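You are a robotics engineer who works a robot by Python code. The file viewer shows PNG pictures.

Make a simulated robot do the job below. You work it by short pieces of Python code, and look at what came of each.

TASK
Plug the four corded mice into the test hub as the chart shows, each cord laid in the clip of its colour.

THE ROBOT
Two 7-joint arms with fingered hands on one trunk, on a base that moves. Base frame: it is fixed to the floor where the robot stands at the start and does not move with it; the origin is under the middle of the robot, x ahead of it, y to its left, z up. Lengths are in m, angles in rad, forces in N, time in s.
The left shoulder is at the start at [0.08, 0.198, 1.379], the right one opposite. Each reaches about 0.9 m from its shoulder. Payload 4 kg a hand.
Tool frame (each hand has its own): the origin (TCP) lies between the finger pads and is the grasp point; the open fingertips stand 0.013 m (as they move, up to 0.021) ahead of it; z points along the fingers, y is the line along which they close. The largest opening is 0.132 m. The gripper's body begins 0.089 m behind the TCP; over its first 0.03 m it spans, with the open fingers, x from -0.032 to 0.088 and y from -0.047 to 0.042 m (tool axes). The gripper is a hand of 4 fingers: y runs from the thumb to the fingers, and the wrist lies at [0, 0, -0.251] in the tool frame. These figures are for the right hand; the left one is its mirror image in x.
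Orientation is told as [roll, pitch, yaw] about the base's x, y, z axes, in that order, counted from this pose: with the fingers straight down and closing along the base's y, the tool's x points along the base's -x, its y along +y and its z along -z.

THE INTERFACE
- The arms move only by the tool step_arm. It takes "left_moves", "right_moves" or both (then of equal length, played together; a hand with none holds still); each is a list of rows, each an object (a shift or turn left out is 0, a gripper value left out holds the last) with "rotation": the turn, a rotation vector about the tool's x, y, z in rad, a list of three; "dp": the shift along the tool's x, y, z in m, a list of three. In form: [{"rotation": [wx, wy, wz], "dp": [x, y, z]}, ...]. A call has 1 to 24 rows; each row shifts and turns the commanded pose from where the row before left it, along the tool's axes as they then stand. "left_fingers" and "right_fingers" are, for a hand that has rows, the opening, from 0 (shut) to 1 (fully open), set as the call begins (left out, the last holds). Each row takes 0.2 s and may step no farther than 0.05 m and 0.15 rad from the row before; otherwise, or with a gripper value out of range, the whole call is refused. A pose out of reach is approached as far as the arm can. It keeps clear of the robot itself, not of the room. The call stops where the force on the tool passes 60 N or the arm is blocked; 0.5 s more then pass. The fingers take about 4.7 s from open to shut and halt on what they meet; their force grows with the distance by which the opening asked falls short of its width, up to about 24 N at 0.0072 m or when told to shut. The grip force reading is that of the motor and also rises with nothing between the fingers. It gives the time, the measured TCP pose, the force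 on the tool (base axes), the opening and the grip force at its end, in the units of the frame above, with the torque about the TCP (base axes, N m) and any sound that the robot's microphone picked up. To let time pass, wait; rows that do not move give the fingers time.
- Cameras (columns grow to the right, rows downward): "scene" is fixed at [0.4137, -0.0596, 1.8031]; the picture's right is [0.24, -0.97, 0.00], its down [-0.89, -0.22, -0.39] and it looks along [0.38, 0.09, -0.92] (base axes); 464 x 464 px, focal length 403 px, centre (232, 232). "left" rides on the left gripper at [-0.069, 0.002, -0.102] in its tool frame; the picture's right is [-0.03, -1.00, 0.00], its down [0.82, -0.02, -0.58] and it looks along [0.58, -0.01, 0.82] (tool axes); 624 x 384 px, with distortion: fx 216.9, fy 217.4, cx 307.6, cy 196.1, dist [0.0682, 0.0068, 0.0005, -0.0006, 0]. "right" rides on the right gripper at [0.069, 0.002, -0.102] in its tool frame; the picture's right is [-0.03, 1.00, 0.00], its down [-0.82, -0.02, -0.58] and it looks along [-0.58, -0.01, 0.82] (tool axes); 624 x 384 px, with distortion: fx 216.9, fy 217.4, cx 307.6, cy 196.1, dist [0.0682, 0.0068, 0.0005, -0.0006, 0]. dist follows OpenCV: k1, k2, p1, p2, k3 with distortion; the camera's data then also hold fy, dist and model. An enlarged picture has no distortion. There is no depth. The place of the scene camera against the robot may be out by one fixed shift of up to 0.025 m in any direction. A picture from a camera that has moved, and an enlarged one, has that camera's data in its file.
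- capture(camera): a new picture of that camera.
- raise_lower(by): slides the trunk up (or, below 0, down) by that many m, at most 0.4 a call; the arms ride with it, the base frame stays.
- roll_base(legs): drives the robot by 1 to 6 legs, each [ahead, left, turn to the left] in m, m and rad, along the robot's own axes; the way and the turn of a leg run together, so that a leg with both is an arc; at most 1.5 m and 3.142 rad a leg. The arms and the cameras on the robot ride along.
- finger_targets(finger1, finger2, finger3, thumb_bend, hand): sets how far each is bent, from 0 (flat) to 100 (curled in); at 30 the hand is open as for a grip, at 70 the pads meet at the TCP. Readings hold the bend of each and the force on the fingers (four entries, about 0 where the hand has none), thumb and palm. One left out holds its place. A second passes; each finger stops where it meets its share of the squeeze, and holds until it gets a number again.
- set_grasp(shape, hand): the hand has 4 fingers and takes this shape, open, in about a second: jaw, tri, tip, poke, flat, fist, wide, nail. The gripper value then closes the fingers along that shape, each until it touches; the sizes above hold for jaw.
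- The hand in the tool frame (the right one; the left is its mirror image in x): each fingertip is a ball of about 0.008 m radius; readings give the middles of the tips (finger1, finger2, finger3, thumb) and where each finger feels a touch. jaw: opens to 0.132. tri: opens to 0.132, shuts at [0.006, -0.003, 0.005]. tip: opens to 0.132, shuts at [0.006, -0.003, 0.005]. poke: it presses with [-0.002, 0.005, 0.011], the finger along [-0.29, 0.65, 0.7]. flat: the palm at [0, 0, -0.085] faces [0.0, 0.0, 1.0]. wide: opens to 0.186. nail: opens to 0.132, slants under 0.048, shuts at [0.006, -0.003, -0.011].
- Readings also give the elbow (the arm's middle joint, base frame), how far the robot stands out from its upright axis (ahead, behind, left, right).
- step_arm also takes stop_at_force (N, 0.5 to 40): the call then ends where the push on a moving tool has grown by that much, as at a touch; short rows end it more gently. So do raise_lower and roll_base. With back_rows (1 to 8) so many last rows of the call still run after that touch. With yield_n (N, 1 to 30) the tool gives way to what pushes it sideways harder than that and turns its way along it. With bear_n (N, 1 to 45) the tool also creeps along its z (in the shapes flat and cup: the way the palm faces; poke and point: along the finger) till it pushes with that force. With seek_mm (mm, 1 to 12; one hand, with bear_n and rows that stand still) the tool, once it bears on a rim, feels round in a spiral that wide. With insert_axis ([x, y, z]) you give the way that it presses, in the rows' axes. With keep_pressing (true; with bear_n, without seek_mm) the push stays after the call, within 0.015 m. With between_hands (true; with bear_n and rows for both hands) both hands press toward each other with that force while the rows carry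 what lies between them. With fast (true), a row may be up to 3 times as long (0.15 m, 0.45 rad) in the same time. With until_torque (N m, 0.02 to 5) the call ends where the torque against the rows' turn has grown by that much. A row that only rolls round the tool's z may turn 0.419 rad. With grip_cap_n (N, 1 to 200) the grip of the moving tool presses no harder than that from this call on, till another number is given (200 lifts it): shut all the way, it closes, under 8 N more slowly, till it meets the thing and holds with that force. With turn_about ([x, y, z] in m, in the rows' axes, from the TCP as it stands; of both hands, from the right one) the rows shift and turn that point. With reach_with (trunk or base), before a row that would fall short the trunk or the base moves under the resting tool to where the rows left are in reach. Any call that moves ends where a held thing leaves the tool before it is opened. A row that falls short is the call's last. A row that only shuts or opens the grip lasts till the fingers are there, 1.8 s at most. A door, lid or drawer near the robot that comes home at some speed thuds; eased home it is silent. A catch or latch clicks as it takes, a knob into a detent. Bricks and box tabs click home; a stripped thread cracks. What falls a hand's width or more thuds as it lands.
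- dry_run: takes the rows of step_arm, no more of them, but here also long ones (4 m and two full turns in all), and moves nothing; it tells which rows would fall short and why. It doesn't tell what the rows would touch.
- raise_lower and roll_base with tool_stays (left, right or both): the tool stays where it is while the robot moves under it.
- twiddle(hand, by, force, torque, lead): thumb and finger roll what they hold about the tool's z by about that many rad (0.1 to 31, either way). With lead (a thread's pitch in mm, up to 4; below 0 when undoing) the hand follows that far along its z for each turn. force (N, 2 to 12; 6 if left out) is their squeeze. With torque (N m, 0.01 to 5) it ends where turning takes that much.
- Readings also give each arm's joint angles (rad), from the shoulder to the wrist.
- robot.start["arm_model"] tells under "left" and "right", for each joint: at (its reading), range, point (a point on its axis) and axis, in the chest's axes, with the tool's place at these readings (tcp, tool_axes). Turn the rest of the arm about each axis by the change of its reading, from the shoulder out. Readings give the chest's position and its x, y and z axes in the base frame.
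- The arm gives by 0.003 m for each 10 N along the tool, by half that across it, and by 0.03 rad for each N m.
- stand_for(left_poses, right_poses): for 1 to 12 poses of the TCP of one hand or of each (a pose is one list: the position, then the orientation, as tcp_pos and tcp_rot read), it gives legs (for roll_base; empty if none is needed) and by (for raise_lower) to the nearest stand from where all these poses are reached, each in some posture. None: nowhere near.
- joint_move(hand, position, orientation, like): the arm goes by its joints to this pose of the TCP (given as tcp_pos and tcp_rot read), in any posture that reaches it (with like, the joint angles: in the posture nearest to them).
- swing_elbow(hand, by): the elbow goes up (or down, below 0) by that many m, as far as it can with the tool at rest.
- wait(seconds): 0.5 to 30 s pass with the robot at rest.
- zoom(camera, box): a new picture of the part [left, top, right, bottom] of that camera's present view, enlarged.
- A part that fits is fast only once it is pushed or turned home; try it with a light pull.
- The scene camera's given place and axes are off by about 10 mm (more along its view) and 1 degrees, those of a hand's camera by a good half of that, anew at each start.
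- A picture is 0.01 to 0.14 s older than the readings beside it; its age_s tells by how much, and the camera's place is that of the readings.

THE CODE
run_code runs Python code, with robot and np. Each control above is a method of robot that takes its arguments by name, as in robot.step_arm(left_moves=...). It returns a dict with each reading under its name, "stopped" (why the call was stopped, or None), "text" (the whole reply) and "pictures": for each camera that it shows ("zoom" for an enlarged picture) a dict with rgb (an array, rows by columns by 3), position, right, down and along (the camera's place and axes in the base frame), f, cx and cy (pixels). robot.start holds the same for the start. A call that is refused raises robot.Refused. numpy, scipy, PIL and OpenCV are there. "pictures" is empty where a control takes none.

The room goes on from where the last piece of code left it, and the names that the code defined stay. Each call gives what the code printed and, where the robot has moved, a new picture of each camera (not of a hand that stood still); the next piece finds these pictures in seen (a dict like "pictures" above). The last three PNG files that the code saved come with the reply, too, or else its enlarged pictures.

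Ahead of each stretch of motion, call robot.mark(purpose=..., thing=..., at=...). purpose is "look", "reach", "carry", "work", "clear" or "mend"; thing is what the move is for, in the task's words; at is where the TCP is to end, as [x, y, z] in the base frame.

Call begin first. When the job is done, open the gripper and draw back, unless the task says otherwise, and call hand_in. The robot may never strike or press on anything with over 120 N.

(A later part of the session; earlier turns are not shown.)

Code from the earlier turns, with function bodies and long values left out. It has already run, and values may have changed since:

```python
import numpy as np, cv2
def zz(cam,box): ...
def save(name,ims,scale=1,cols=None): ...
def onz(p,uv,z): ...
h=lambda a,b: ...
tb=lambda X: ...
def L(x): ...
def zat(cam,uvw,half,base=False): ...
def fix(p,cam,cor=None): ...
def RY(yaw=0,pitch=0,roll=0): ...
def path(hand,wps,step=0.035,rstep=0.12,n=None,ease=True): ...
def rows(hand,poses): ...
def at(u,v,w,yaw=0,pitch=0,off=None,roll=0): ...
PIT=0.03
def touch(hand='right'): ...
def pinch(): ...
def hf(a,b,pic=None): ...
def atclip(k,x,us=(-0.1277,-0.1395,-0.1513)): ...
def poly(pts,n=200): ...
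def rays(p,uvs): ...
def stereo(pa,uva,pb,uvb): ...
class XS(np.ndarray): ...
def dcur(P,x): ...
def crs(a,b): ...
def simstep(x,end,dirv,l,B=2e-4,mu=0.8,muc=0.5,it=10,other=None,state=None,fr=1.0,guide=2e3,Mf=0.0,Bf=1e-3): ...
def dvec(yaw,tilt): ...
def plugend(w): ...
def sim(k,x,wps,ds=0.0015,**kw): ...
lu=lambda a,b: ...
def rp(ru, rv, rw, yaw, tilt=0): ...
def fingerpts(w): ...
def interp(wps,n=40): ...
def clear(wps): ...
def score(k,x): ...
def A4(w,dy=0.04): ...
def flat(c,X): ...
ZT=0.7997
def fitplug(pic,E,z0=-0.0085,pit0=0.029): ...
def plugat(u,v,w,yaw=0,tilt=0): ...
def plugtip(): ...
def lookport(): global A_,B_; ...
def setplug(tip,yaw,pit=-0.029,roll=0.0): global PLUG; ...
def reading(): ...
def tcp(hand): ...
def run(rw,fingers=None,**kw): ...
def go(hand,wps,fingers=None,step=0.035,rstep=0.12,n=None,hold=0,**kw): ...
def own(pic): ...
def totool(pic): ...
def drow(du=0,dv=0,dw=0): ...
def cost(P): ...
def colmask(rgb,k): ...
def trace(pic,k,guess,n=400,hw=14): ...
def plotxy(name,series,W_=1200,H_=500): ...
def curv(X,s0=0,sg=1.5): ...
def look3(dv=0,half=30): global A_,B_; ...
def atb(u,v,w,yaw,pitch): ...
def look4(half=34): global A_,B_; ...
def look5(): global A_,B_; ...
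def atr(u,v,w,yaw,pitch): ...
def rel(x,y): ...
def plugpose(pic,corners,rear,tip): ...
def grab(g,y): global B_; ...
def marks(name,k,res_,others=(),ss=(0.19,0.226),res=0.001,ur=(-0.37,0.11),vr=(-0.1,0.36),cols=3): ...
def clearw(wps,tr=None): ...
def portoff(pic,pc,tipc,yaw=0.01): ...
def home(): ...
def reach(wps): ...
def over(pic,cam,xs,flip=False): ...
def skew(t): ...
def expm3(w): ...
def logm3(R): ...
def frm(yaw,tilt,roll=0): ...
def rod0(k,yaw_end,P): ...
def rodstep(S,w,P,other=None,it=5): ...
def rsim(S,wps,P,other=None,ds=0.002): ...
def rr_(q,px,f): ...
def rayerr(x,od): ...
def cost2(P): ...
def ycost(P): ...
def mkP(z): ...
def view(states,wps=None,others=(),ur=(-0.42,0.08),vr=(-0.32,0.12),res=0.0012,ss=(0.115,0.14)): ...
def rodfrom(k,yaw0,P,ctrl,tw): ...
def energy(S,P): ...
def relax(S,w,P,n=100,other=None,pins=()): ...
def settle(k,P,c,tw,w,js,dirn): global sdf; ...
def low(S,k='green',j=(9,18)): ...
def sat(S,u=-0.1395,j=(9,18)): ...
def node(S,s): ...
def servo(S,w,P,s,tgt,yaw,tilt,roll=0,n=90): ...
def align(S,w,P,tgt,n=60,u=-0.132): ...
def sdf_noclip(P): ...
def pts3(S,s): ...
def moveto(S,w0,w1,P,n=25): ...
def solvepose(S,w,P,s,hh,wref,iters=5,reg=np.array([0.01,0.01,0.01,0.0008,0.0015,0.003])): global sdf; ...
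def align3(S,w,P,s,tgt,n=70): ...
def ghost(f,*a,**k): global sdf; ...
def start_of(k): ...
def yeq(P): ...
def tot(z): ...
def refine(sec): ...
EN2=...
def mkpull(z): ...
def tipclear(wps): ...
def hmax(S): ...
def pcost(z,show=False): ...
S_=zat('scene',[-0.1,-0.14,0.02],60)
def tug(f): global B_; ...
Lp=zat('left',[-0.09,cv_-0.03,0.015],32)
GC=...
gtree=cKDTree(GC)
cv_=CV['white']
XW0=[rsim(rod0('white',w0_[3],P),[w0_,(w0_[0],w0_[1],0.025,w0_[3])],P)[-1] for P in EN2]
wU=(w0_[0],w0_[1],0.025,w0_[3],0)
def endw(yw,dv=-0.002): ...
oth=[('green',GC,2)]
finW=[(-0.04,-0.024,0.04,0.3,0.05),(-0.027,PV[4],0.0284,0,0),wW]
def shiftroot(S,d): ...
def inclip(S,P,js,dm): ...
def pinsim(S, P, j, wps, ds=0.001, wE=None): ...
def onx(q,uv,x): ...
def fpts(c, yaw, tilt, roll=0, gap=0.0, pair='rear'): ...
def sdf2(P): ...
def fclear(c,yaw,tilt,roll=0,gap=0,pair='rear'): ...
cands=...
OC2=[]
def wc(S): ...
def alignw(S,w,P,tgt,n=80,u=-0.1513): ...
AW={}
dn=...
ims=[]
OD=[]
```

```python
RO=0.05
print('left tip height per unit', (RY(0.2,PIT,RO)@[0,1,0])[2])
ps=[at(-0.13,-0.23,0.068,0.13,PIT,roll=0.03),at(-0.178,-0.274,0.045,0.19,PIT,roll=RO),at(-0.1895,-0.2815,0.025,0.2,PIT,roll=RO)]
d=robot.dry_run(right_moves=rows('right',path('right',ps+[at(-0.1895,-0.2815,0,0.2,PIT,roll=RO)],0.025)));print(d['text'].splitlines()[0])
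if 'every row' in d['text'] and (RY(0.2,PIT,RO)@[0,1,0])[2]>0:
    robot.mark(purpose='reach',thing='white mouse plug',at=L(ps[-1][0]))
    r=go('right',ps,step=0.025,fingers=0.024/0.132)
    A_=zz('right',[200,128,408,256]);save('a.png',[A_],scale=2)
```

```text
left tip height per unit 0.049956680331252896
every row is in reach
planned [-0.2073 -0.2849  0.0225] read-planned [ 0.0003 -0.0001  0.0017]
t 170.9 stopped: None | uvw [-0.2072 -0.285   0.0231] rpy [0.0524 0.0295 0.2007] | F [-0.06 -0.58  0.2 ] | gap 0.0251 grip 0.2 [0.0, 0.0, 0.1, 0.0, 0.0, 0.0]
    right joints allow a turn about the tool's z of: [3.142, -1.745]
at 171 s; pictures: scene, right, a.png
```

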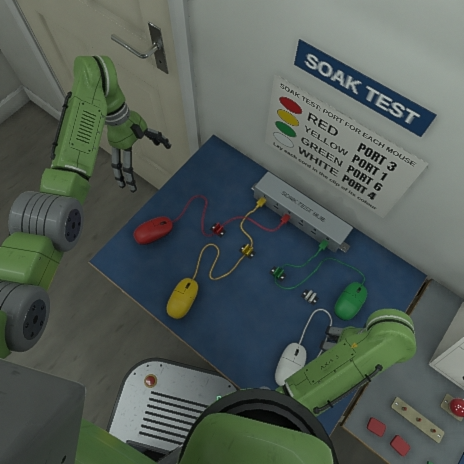

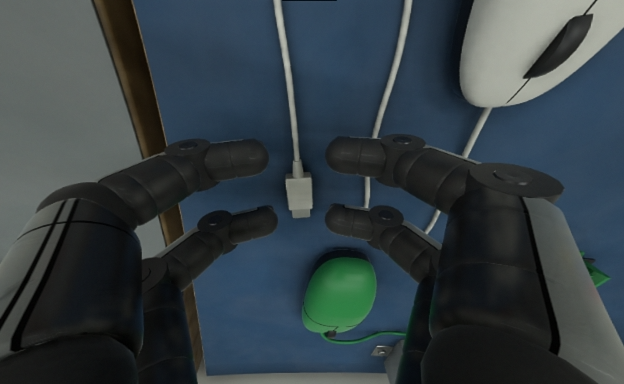

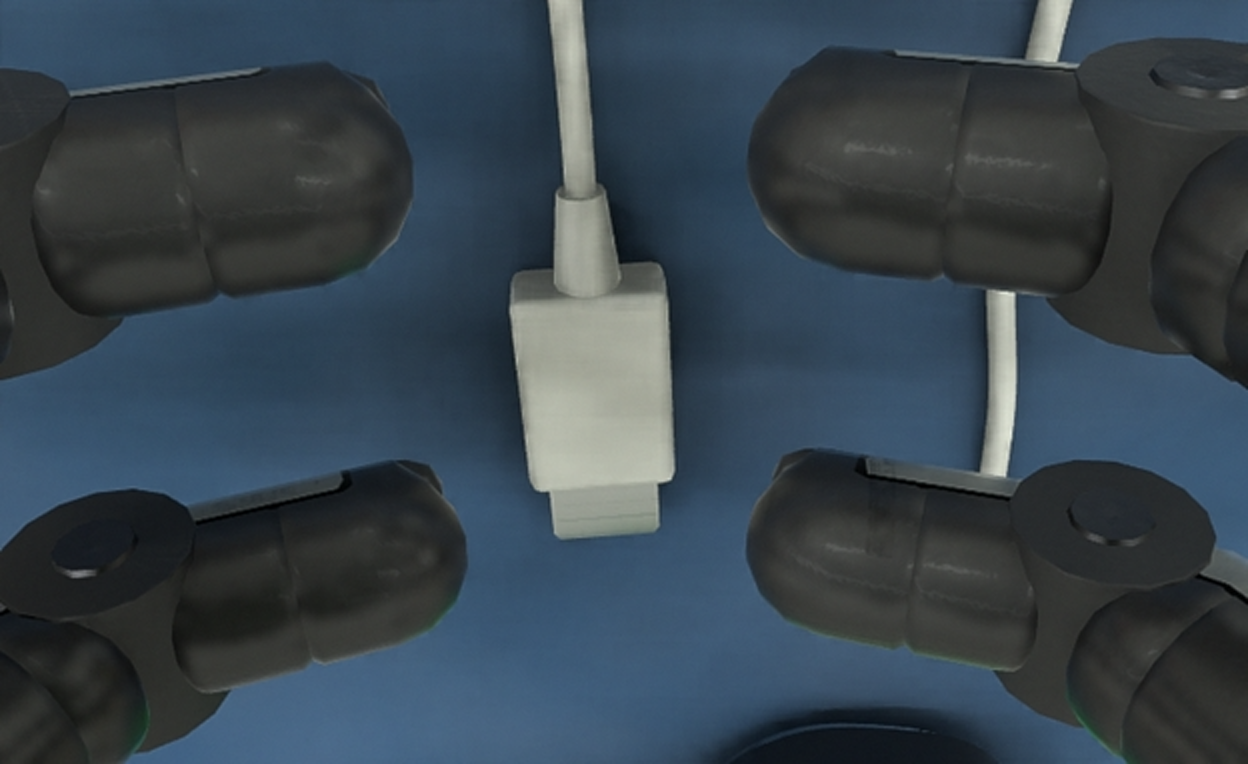

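```python
SG=zat('scene',[-0.09,-0.08,0.02],65);save('c.png',[over(SG,'scene',[GC])])
g,y=plugpose(A_,[(511,307),(667,299),(675,479),(532,490)],(580,192),(607,534));print(g,y)
g=g-0.001*np.array([np.cos(y),np.sin(y)])
if np.linalg.norm(g-[-0.1895,-0.2815])<0.005 and abs(y-0.2)<0.08:
    robot.mark(purpose='reach',thing='white mouse plug',at=L(at(g[0],g[1],0,y,PIT,roll=RO)[0]))
    r=go('right',[at(g[0],g[1],0.007,y,PIT,roll=RO)],step=0.006)
    A_=zz('right',[200,128,408,256]);save('a.png',[A_],scale=2)
```

```text
[-0.1882 -0.2816  0.008 ] 0.20869389433264623
[-0.1906 -0.2821] 0.20869389433264623
planned [-0.2093 -0.2859  0.0045] read-planned [-0.0011 -0.0021 -0.0001]
t 172.2 stopped: None | uvw [-0.2097 -0.2866  0.0045] rpy [0.0494 0.03   0.2091] | F [-0.6647  0.2412  0.2   ] | gap 0.0251 grip 0.0 [0.1, 0.0, 0.0, 0.1, 0.0, 0.1]
    right joints allow a turn about the tool's z of: [2.967, -2.443]
at 172 s; pictures: scene, right, c.png, a.png
```

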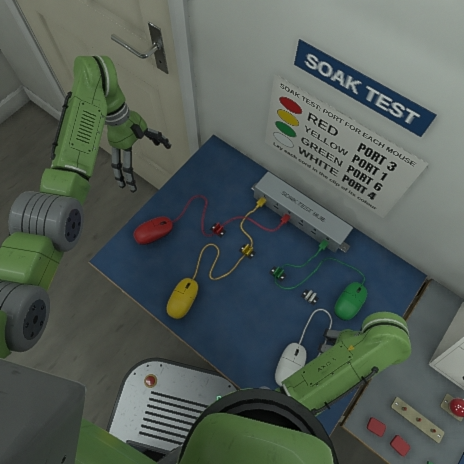

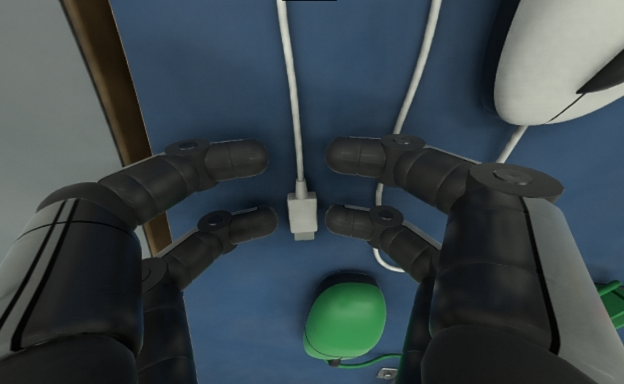

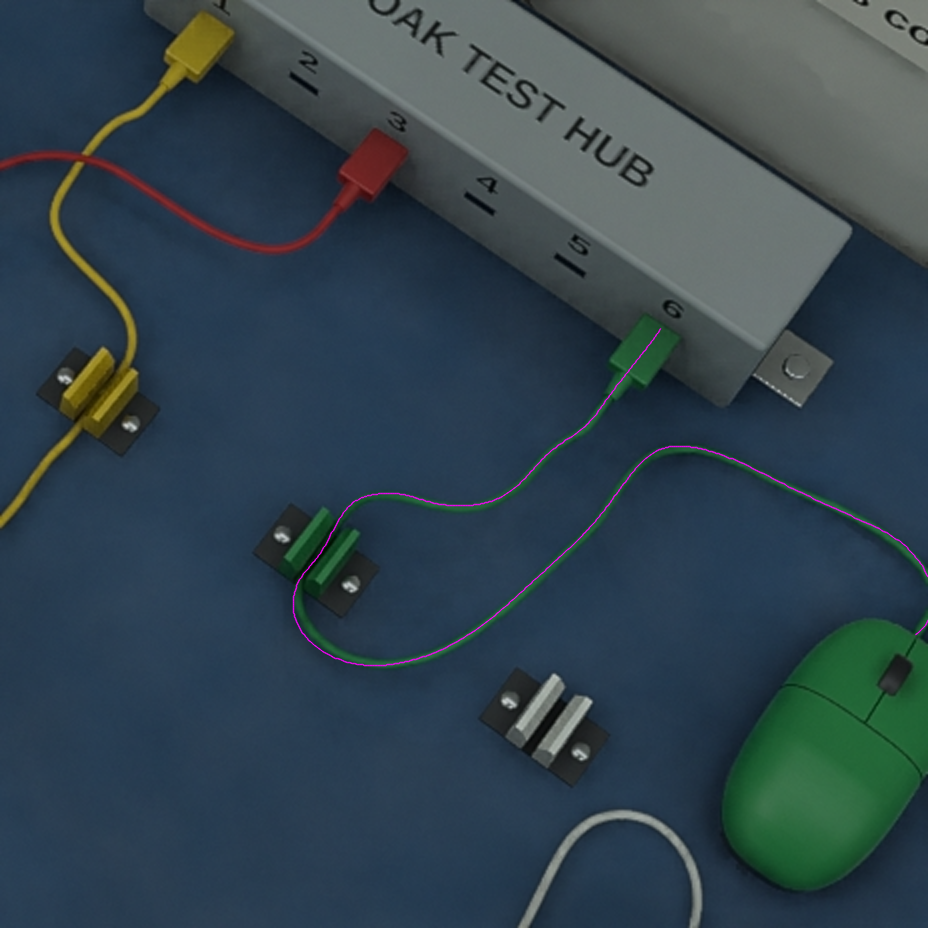

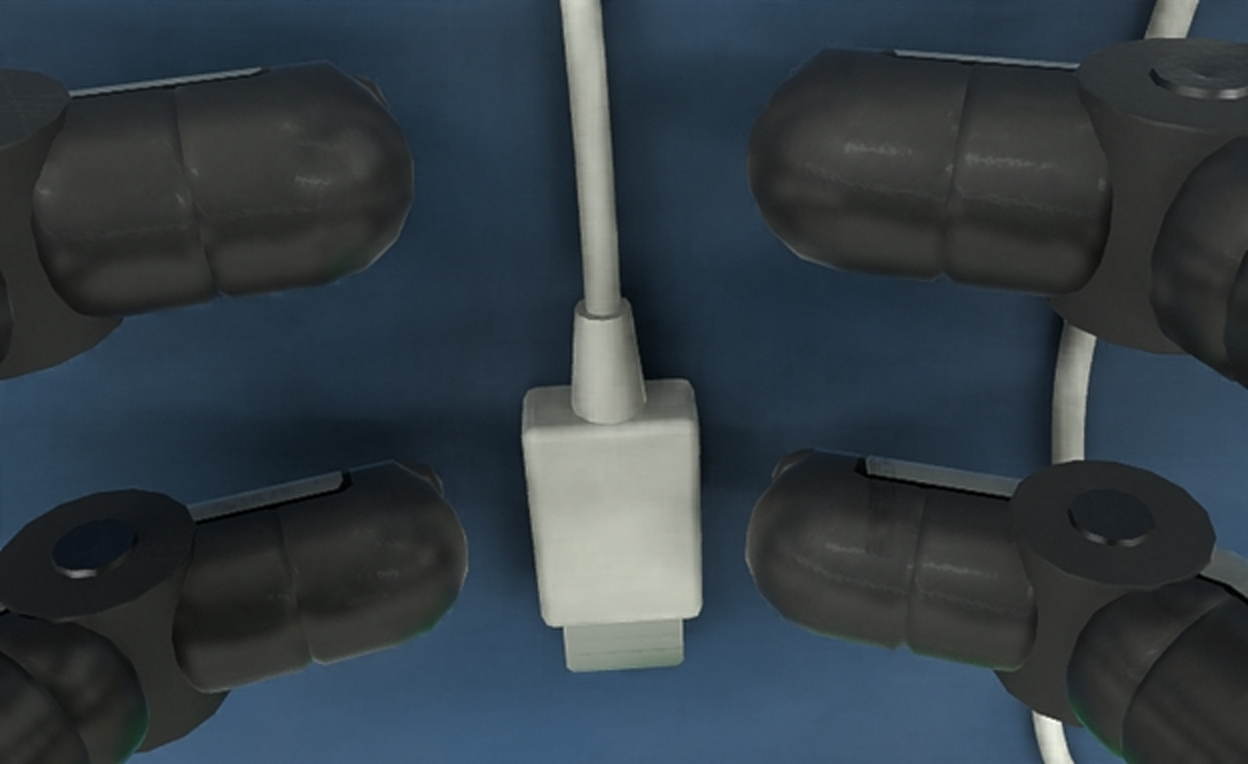

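```python
g,y=plugpose(A_,[(523,436),(698,429),(703,617),(542,627)],(603,305),(625,667));g=g-0.001*np.array([np.cos(y),np.sin(y)]);print(g,y,pinch())
go('right',[at(g[0],g[1],0.003,y,PIT,roll=RO),at(g[0],g[1],-0.005,y,PIT,roll=RO)],step=0.0017,stop_at_force=3)
run([drow()]*6,fingers=0,grip_cap_n=5,bear_n=3);touch()
B_=zz('right',[250,195,354,259]);save('a.png',[zz('right',[200,128,408,256])],scale=2);save('b.png',[B_],scale=2);BW0=B_
```

```text
[-0.1877 -0.2811  0.008 ] 0.2067790884874021
[-0.1911 -0.2818] 0.2067790884874021 [-0.1919 -0.283   0.007 ]
planned [-0.2089 -0.2853 -0.0075] read-planned [-0.0007 -0.0009  0.0057]
t 174.2 stopped: stopped in row 8 (right hand): the force on the tool changed by as much as was asked; the commanded pose now lies on the row's line, as far along as the tool got | uvw [-0.2096 -0.2862 -0.0017] rpy [0.0472 0.0287 0.2106] | F [-0.5435 -0.2541  1.3   ] | gap 0.0246 grip 0.0 [0.0, 0.0, 1.2, 0.0, 0.0, 0.0]
    right joints allow a turn about the tool's z of: [2.967, -2.793]
    stopped in row 8 (right hand): the force on the tool changed by as much as was asked; the commanded pose now lies on the row's line, as far along as the tool got
planned [-0.2096 -0.2862 -0.0017] read-planned [ 0.001  -0.0006 -0.0005]
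t 177.2 stopped: None | uvw [-0.2086 -0.2868 -0.0022] rpy [0.0471 0.0297 0.209 ] | F [-1.0222  1.9507  3.9   ] | gap 0.0027 grip 5.0 [0.0, 4.3, 4.7, 0.1, 3.2, 0.1]
    right joints allow a turn about the tool's z of: [2.967, -2.793]
tips [[0.0183, 0.0054, -0.01], [-0.0181, 0.0133, -0.0105], [-0.0179, -0.0139, -0.0118], [0.019, -0.0079, -0.0103]] 
 ['right_touch: [-, [-0.0195, 0.0086, -0.0114], [-0.0172, -0.0092, -0.0095], [0.0178, -0.0073, -0.0023]]']
at 177 s; pictures: scene, right, a.png, b.png
```

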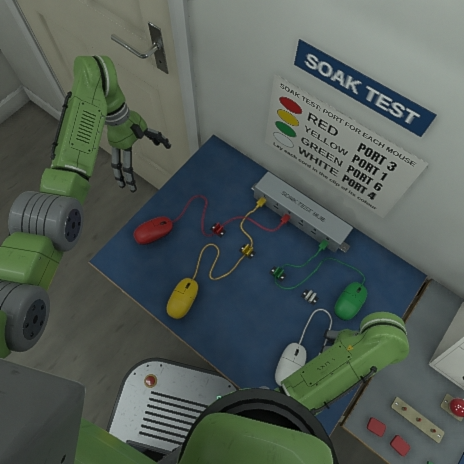

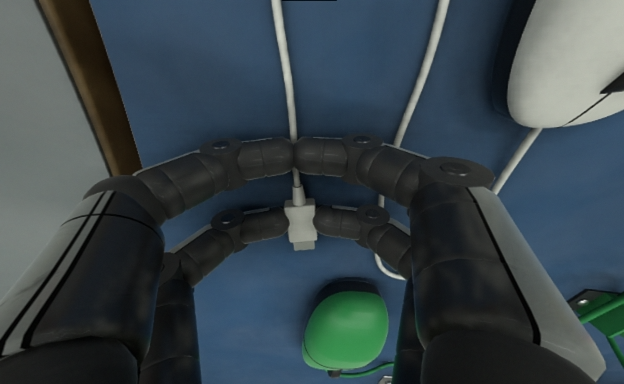

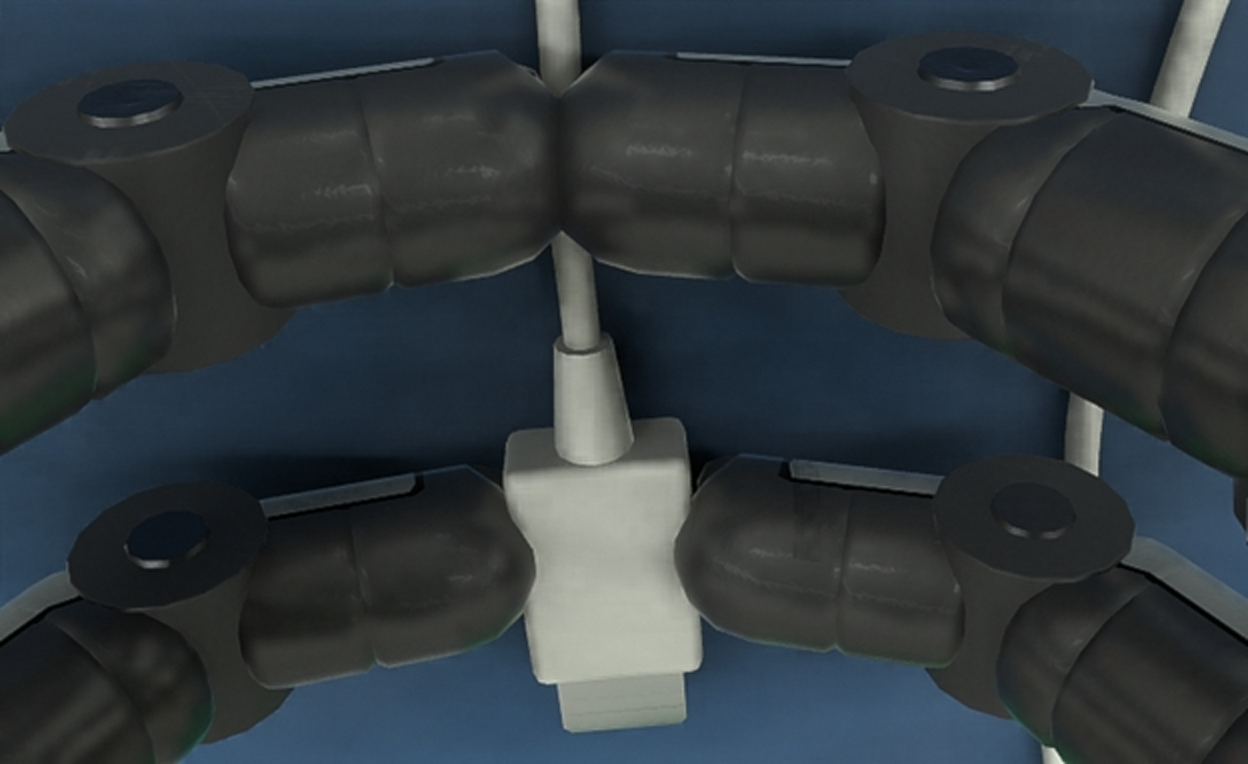

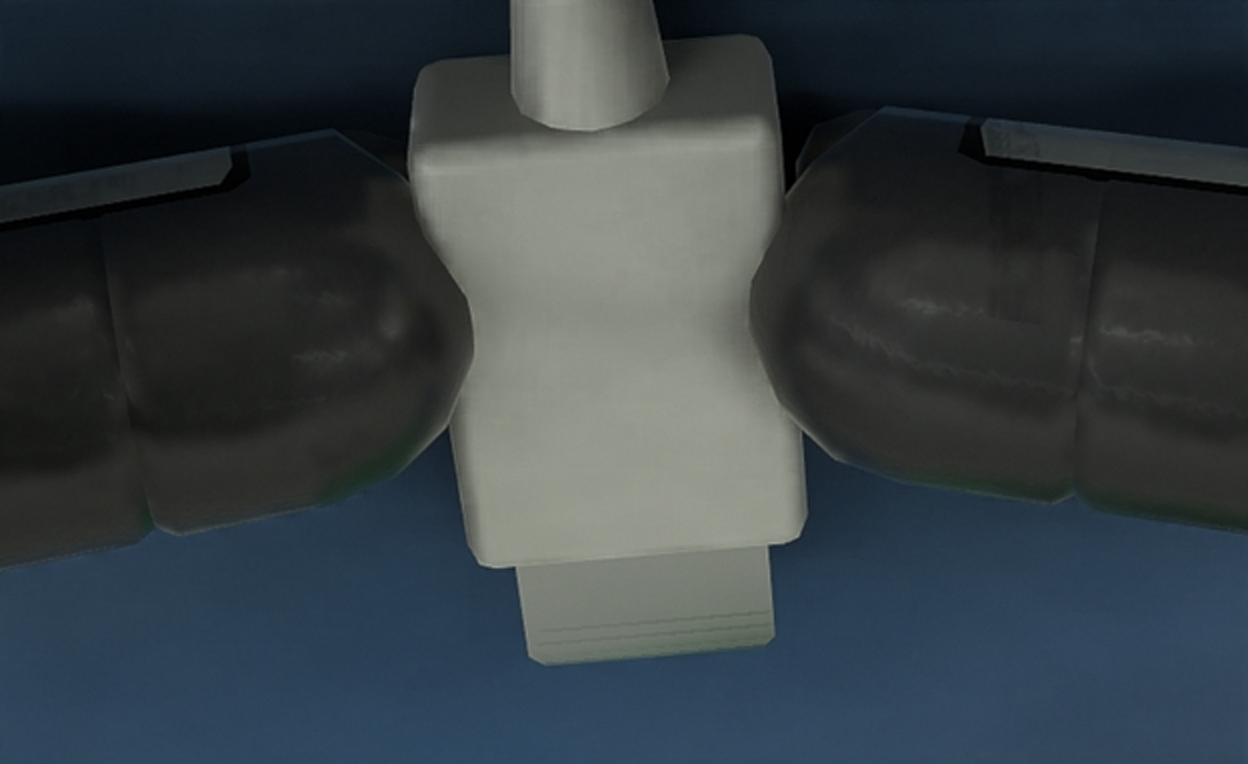

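```python
POSE_W0=tcp('right');pn=pinch()
ps=[at(pn[0],pn[1],0.008,y,PIT,roll=RO),at(pn[0]+0.004,pn[1]+0.001,0.025,y,PIT,roll=RO)]
robot.mark(purpose='carry',thing='white mouse plug',at=L(ps[-1][0]))
r=go('right',ps,step=0.007);touch()
B_=zz('right',[250,195,354,259]);save('b.png',[B_],scale=2)
```

```text
planned [-0.2046 -0.2857  0.0225] read-planned [-0.0012  0.0006 -0.0024]
t 179.4 stopped: None | uvw [-0.2049 -0.2856  0.0218] rpy [0.0518 0.0314 0.2072] | F [0.0541 0.3565 0.    ] | gap 0.0028 grip 5.2 [0.1, 4.0, 4.2, 0.0, 0.1, 0.1]
    right joints allow a turn about the tool's z of: [3.142, -2.094]
tips [[0.0183, 0.0054, -0.01], [-0.0181, 0.0133, -0.0105], [-0.0179, -0.0139, -0.0118], [0.019, -0.0079, -0.0103]] 
 ['right_touch: [-, [-0.0185, 0.0085, -0.0125], [-0.0176, -0.0076, -0.0104], -]']
at 179 s; pictures: scene, right, b.png
```

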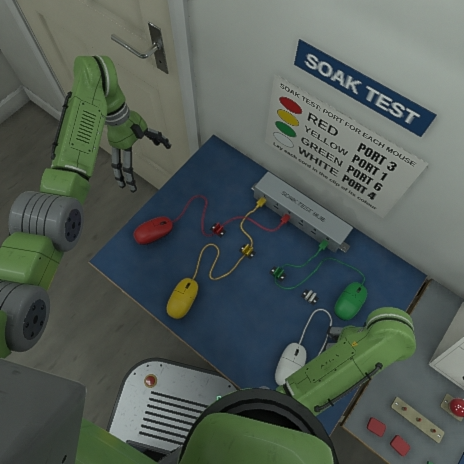

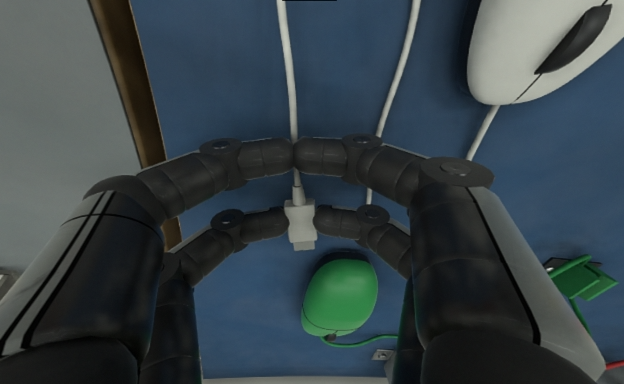

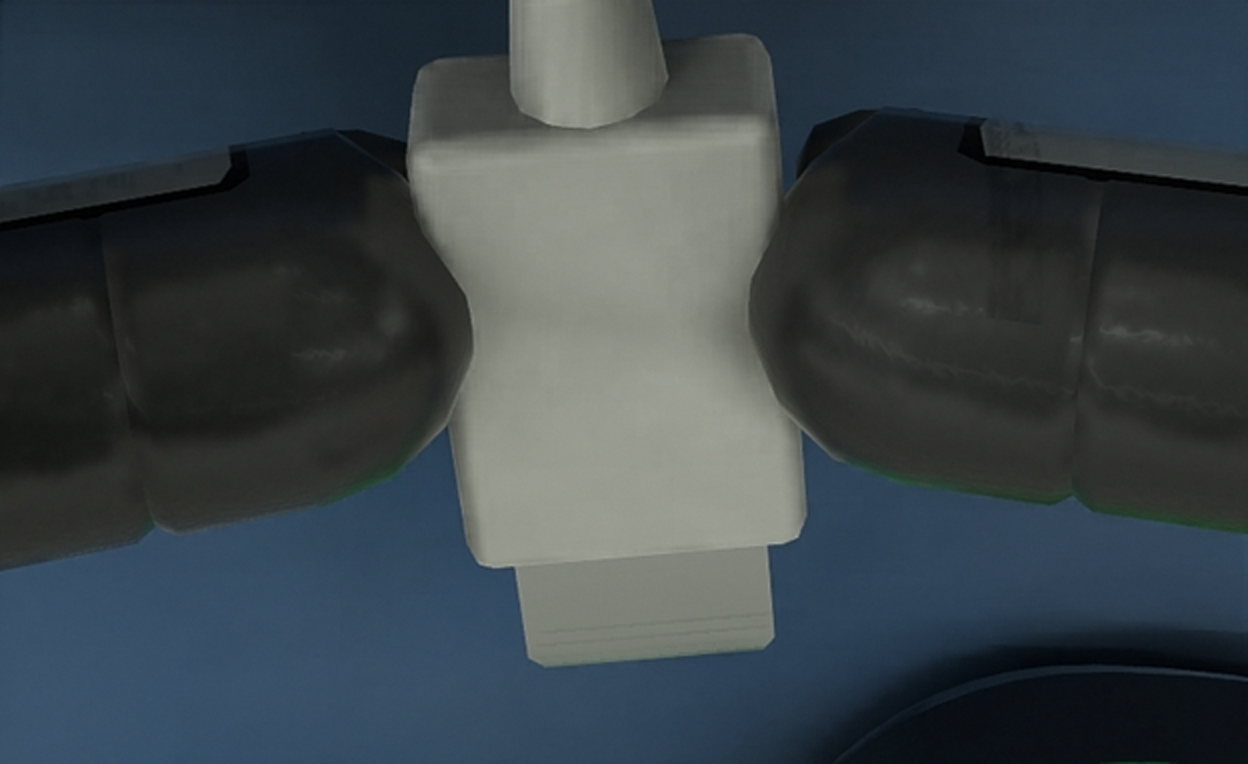

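```python
pn=pinch();wU2=(pn[0],pn[1],0.025,0.24,0)
def A5(w): 
    w=(tuple(w)+(0,))[:5];return at(w[0],w[1],w[2],w[3]-0.04,PIT-w[4],roll=RO)
ups=[[(-0.15,-0.272,0.06,0.33,0.1),(-0.09,-0.255,0.09,0.45,0.2),(0.0,-0.21,0.18,0.6,0.5),(0.045,-0.17,0.3,0.7,0.7),(0.048,-0.165,0.33,0.7,0.7)],
[(-0.15,-0.28,0.06,0.33,0.1),(-0.08,-0.275,0.1,0.45,0.2),(0.005,-0.235,0.19,0.6,0.5),(0.045,-0.18,0.3,0.7,0.7),(0.048,-0.165,0.33,0.7,0.7)]]
ims=[];OU=[]
for c in ups:
    o=[rsim(s,[wU,wU2]+c,P,gtree) for s,P in zip(XW0,EN2)];OU.append(o)
    for i in(4,5): print([wc(a[i]) for a in o])
    for i in(2,3,5): ims.append(view([a[i] for a in o],[wU2]+c,oth,ur=(-0.35,0.08),vr=(-0.38,0.0),ss=(0.2,0.35)))
    print(clearw([wU2]+c))
save('c.png',ims,cols=3)
print(robot.dry_run(right_moves=rows('right',path('right',[A5(w) for w in ups[0]],0.03)))['text'])
```

```text
[[(-16.6, 11.1), (-11.5, 3.6), (-10.3, 0.7)], [(-15.8, 11.6), (-11.1, 3.8), (-10.3, 0.8)], [(-15.7, 12.2), (-11.1, 4.8), (-10.4, 1.7)], [(-16.9, 9.7), (-12.0, 3.3), (-10.2, 0.6)]]
[[(-14.2, 31.5), (-10.7, 21.4), (-11.2, 15.3)], [(-13.7, 33.7), (-10.3, 23.3), (-10.7, 16.7)], [(-14.0, 30.0), (-10.7, 20.0), (-11.2, 13.9)], [(-13.2, 20.0), (-10.6, 10.6), (-11.0, 5.7)]]
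(array([0.0248, 1.    ]), array([59,  0]))
[[(-15.4, 12.4), (-10.6, 5.1), (-10.6, 2.1)], [(-15.6, 13.9), (-10.7, 6.0), (-10.6, 2.6)], [(-15.0, 12.1), (-10.6, 4.8), (-10.6, 2.0)], [(-15.1, 9.4), (-10.8, 3.0), (-10.4, 0.8)]]
[[(-14.1, 29.4), (-10.7, 19.6), (-11.2, 13.7)], [(-14.3, 31.6), (-10.8, 21.2), (-11.2, 14.9)], [(-13.7, 27.7), (-10.6, 17.8), (-11.2, 12.1)], [(-13.1, 21.2), (-10.5, 11.8), (-11.2, 6.8)]]
(array([0.0248, 1.    ]), array([59,  0]))
every row is in reach
right fingertips at the last pose, as now bent (base frame): [[0.84, -0.281, 1.112], [0.865, -0.266, 1.136], [0.871, -0.293, 1.135], [0.843, -0.293, 1.111]]
at 179 s; pictures: scene, c.png
```

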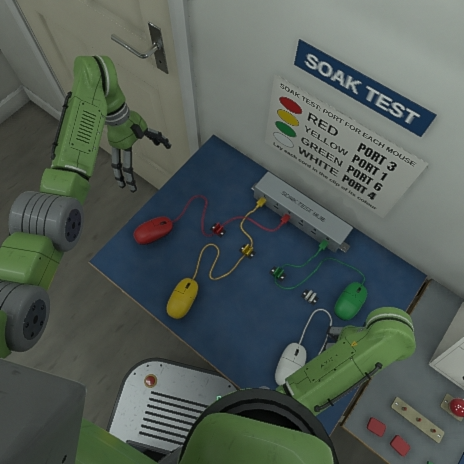

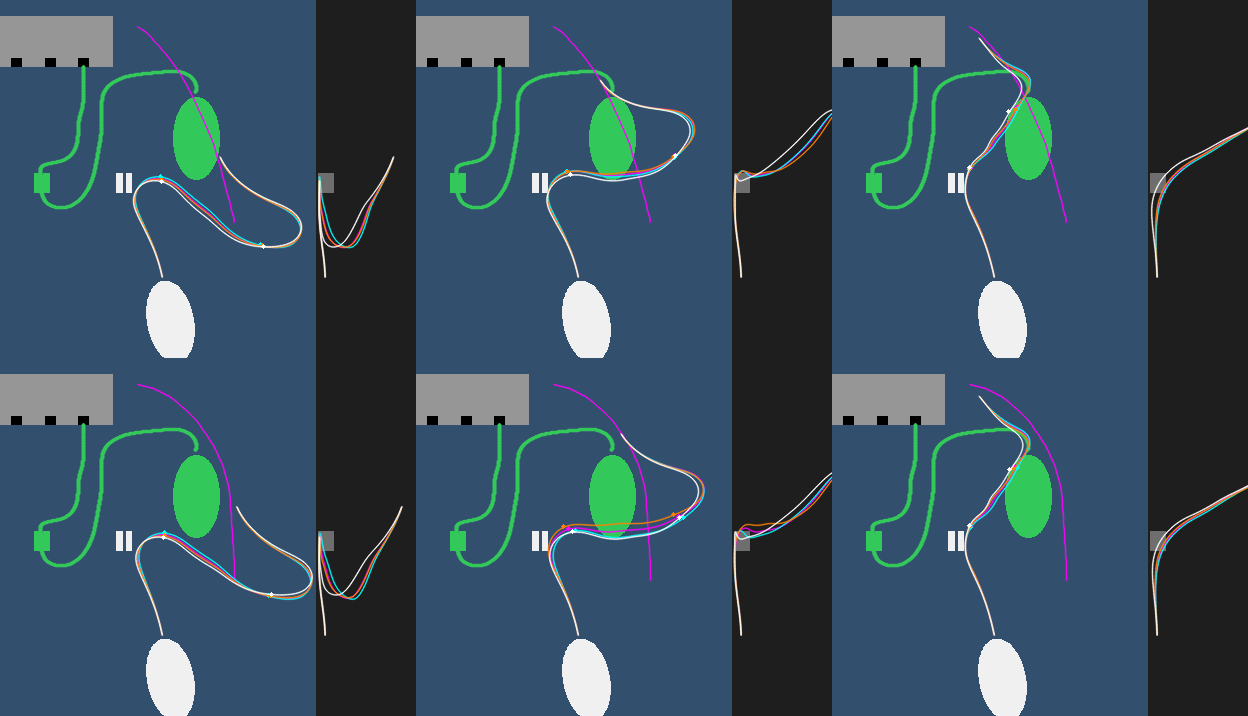

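```python
UP=ups[0][:4]+[(0.047,-0.166,0.322,0.7,0.7)]
ps=[A5(w) for w in UP]
robot.mark(purpose='carry',thing='white cord over the white clip',at=L(ps[-1][0]))
r=go('right',ps,n=24,step=0.02,fingers=0,grip_cap_n=13)
def lookw():
    global S_,Lp
    S_=zat('scene',[-0.13,cv_-0.02,0.02],32);Lp=zat('left',[-0.14,cv_,0.03],26);save('a.png',[S_],scale=2);save('b.png',[Lp['rgb'][::-1,::-1]],scale=2)
lookw();B_=zz('right',[250,195,354,259]);save('c.png',[B_])
```

```text
planned [ 0.0372 -0.1734  0.3085] read-planned [-0.0002  0.0014 -0.0025]
t 185.3 stopped: None | uvw [ 0.0372 -0.173   0.3077] rpy [ 0.0504 -0.6702  0.6596] | F [-0.5977 -0.6105  0.    ] | gap 0.0018 grip 13.0 [0.0, 10.3, 10.7, 0.1, 0.0, 0.1]
    right joints allow a turn about the tool's z of: [2.967, -3.142]
at 185 s; pictures: scene, right, a.png, b.png, c.png
```

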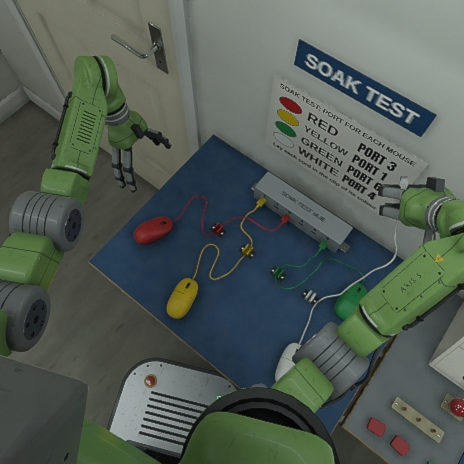

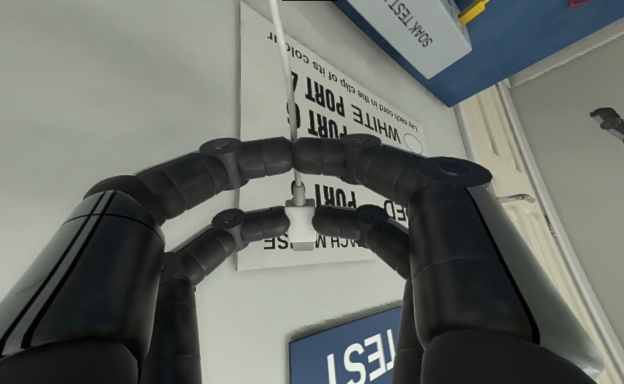

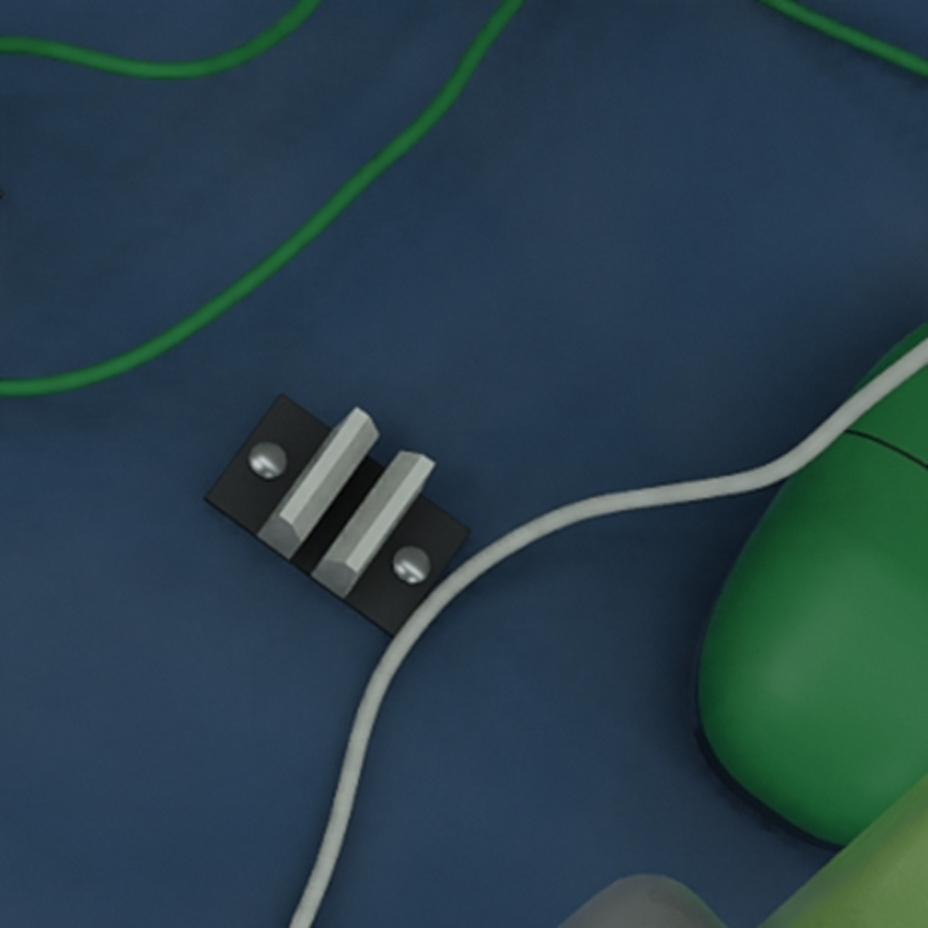

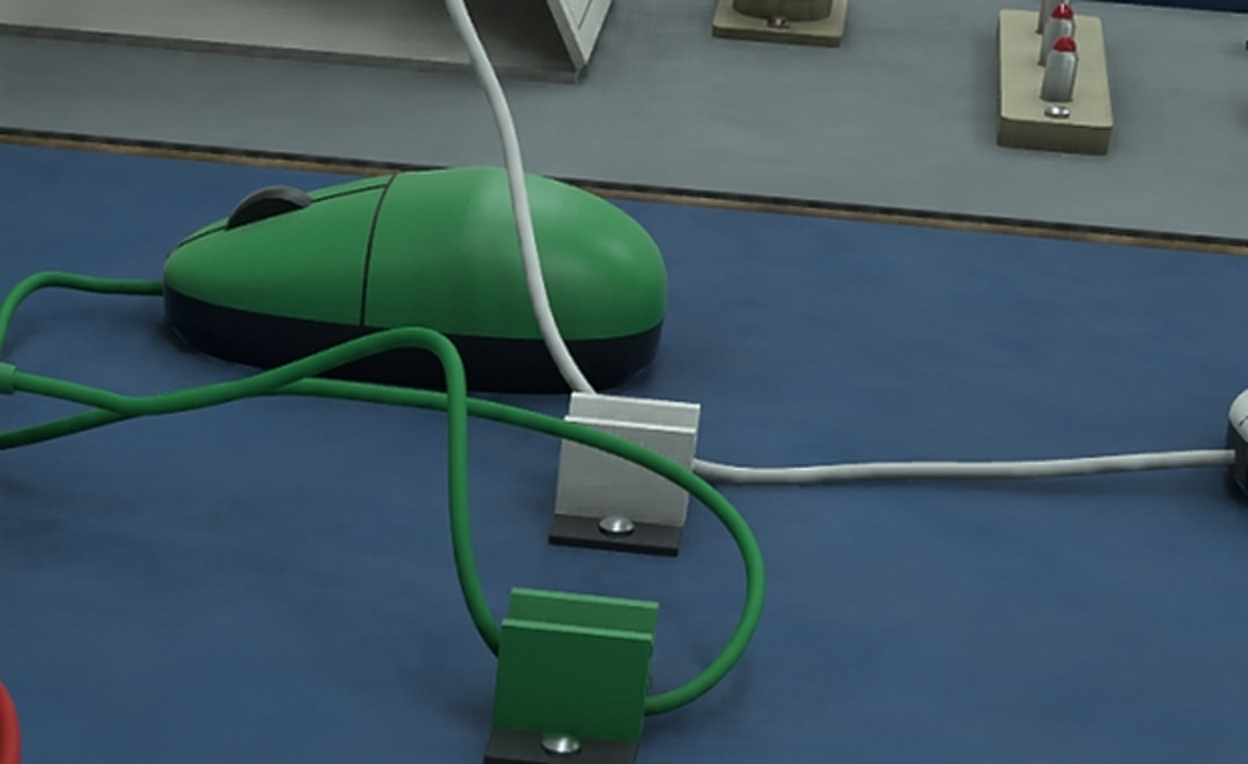

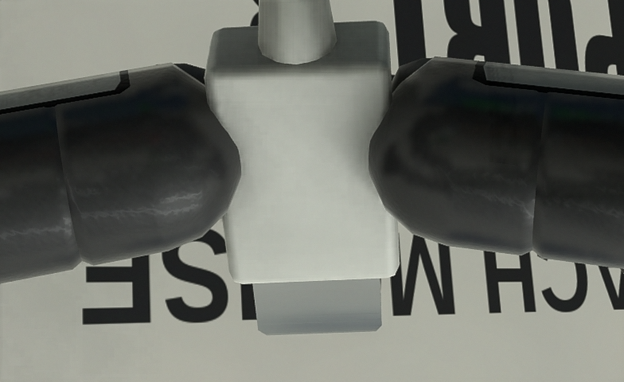

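```python
def wst(sp,lp):
    qs=fix(S_,'scene');ql=fix(Lp,'left');C=stereo(qs,[h(*p) for p in poly(sp,30)],ql,[hf(*p) for p in lp]);return C[:,:3]
qs=fix(S_,'scene');print('clip base',np.mean([tb(onz(qs,h(*p),ZT+0.002)) for p in[(283,394),(205,497),(394,634),(470,531)]],0))
Cw=wst([(300,925),(335,840),(360,735),(385,672),(425,615),(475,567),(535,530),(600,505),(700,490),(770,475),(830,430),(920,357)],[(1230,457),(1130,463),(1000,469),(880,470),(770,477),(700,468),(640,440),(590,392),(555,345),(533,280),(518,190),(500,105),(455,5)]);print(atclip('white',Cw));print(Cw[::3].round(4))
XW1=[rsim(a[4],[UP[3],UP[4]],P,gtree)[-1] for a,P in zip(OU[0],EN2)]
XW1g=[ghost(relax,s,UP[4],P,40) for s,P in zip(XW1,EN2)];print([wc(s) for s in XW1g])
for d in([0,0,0.025,0,0],[0,0.03,0.025,0,0],[0,0.06,0.02,0,0],[0.008,0.03,0.025,0,0],[0,0.03,0.035,0,0]):
    print(d,[wc(ghost(moveto,s,UP[4],np.array(UP[4])+d,P)) for s,P in zip(XW1g,EN2)])
Lw=zat('left',[-0.1,cv_,0.1],75);Sw=zat('scene',[-0.08,-0.19,0.1],90);save('a.png',[over(Sw,'scene',[s['x'] for s in XW1g])]);save('b.png',[over(Lw,'left',[s['x'] for s in XW1g],True)])
```

```text
clip base [-0.1394 -0.1491  0.002 ]
[(-27.1, 17.0), (-22.6, 9.2), (-21.4, 5.3)]
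[[-0.2038 -0.1836  0.006 ]
 [-0.1875 -0.1802  0.0051]
 [-0.172  -0.1743  0.0043]
 [-0.1558 -0.1707  0.0047]
 [-0.1401 -0.1717  0.0089]
 [-0.127  -0.1768  0.0176]
 [-0.1169 -0.1852  0.0287]
 [-0.1106 -0.1958  0.0433]
 [-0.1037 -0.2034  0.0603]
 [-0.0932 -0.2056  0.076 ]]
[[(-6.3, 34.6), (-2.5, 24.8), (-2.4, 17.7)], [(-8.9, 33.0), (-5.5, 23.1), (-5.7, 16.3)], [(-5.8, 31.5), (-2.5, 21.9), (-2.6, 15.0)], [(-3.7, 23.6), (-1.5, 15.0), (-1.8, 9.0)]]
[0, 0, 0.025, 0, 0] [[(-12.1, 55.6), (-7.0, 43.0), (-5.9, 33.0)], [(-13.9, 52.6), (-9.3, 39.7), (-8.7, 30.1)], [(-11.5, 52.8), (-7.0, 40.2), (-6.3, 30.4)], [(-8.4, 46.3), (-5.1, 34.5), (-5.0, 25.6)]]
[0, 0.03, 0.025, 0, 0] [[(-3.7, 56.0), (0.3, 43.4), (0.8, 33.0)], [(-6.1, 53.0), (-2.6, 40.1), (-2.8, 30.1)], [(-3.2, 53.4), (0.3, 40.6), (0.4, 30.4)], [(-0.0, 47.4), (2.4, 35.1), (1.8, 25.7)]]
[0, 0.06, 0.02, 0, 0] [[(5.6, 53.7), (8.5, 41.4), (8.4, 30.9)], [(2.9, 50.9), (5.4, 38.2), (4.6, 28.1)], [(6.1, 51.4), (8.5, 38.8), (8.1, 28.5)], [(9.1, 45.5), (10.6, 33.2), (9.4, 23.6)]]
[0.008, 0.03, 0.025, 0, 0] [[(-5.0, 58.8), (-1.2, 46.5), (-0.6, 36.1)], [(-7.0, 55.4), (-3.8, 42.8), (-3.9, 32.7)], [(-4.4, 55.9), (-1.2, 43.5), (-1.1, 33.3)], [(-1.2, 50.3), (1.1, 38.4), (0.5, 28.9)]]
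[0, 0.03, 0.035, 0, 0] [[(-6.4, 66.7), (-1.9, 53.2), (-0.7, 41.4)], [(-8.4, 63.3), (-4.4, 49.2), (-4.0, 37.8)], [(-5.8, 64.1), (-1.9, 50.3), (-1.2, 38.7)], [(-2.5, 58.0), (0.4, 44.5), (0.2, 33.8)]]
at 185 s; pictures: a.png, b.png
```

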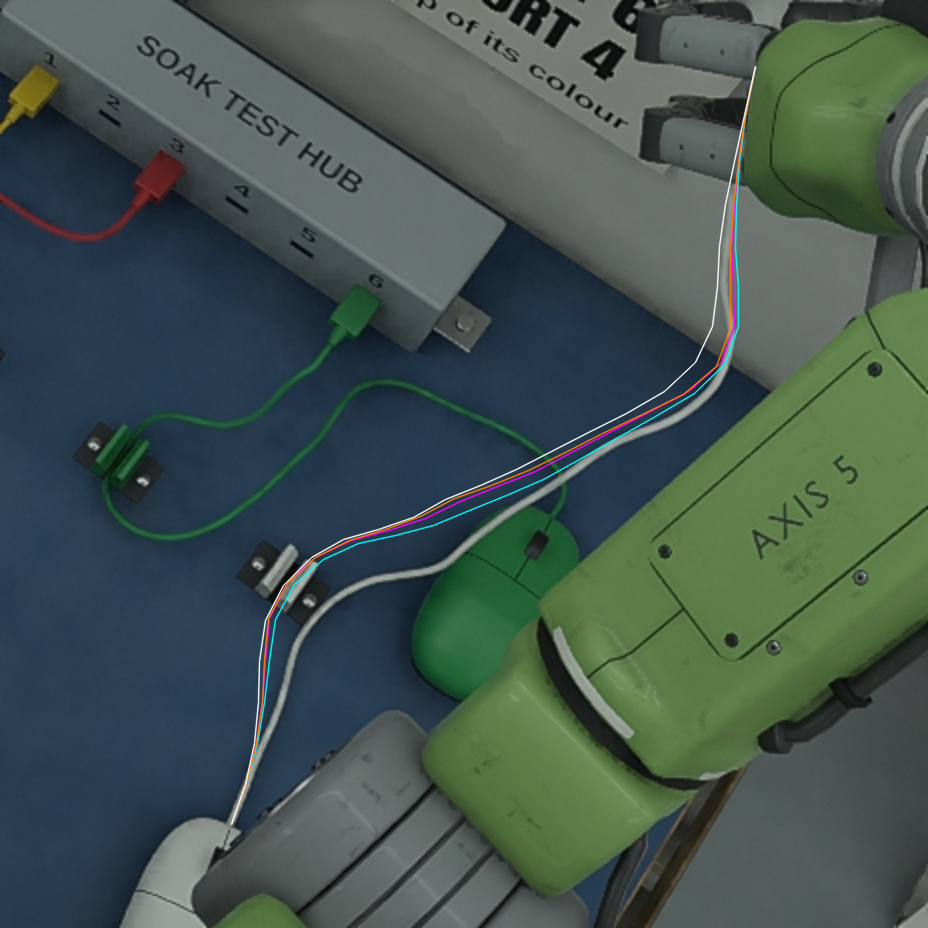

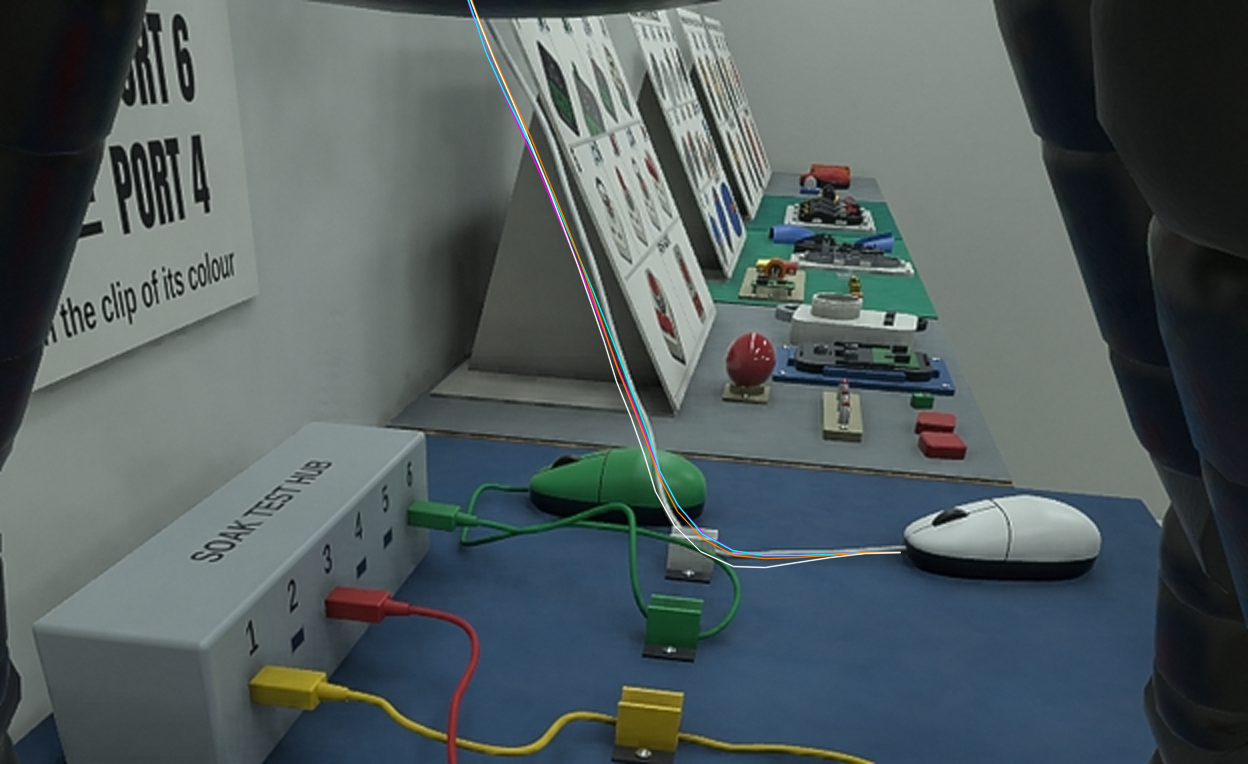

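```python
U2=[(0.048,-0.15,0.348,0.7,0.7),(0.048,-0.105,0.352,0.7,0.7)]
ps=[A5(w) for w in U2]
robot.mark(purpose='carry',thing='white cord over the white clip',at=L(ps[-1][0]))
r=go('right',ps,step=0.01,hold=1);lookw()
```

```text
planned [ 0.0382 -0.1124  0.3385] read-planned [ 0.0003  0.0012 -0.001 ]
t 187.7 stopped: None | uvw [ 0.0383 -0.112   0.3382] rpy [ 0.0498 -0.6708  0.6604] | F [ 0.0364 -0.3141 -0.8   ] | gap 0.0018 grip 12.3 [0.0, 10.3, 10.7, 0.0, 0.0, 0.0]
    right joints allow a turn about the tool's z of: [2.967, -3.316]
at 188 s; pictures: scene, right, a.png, b.png
```

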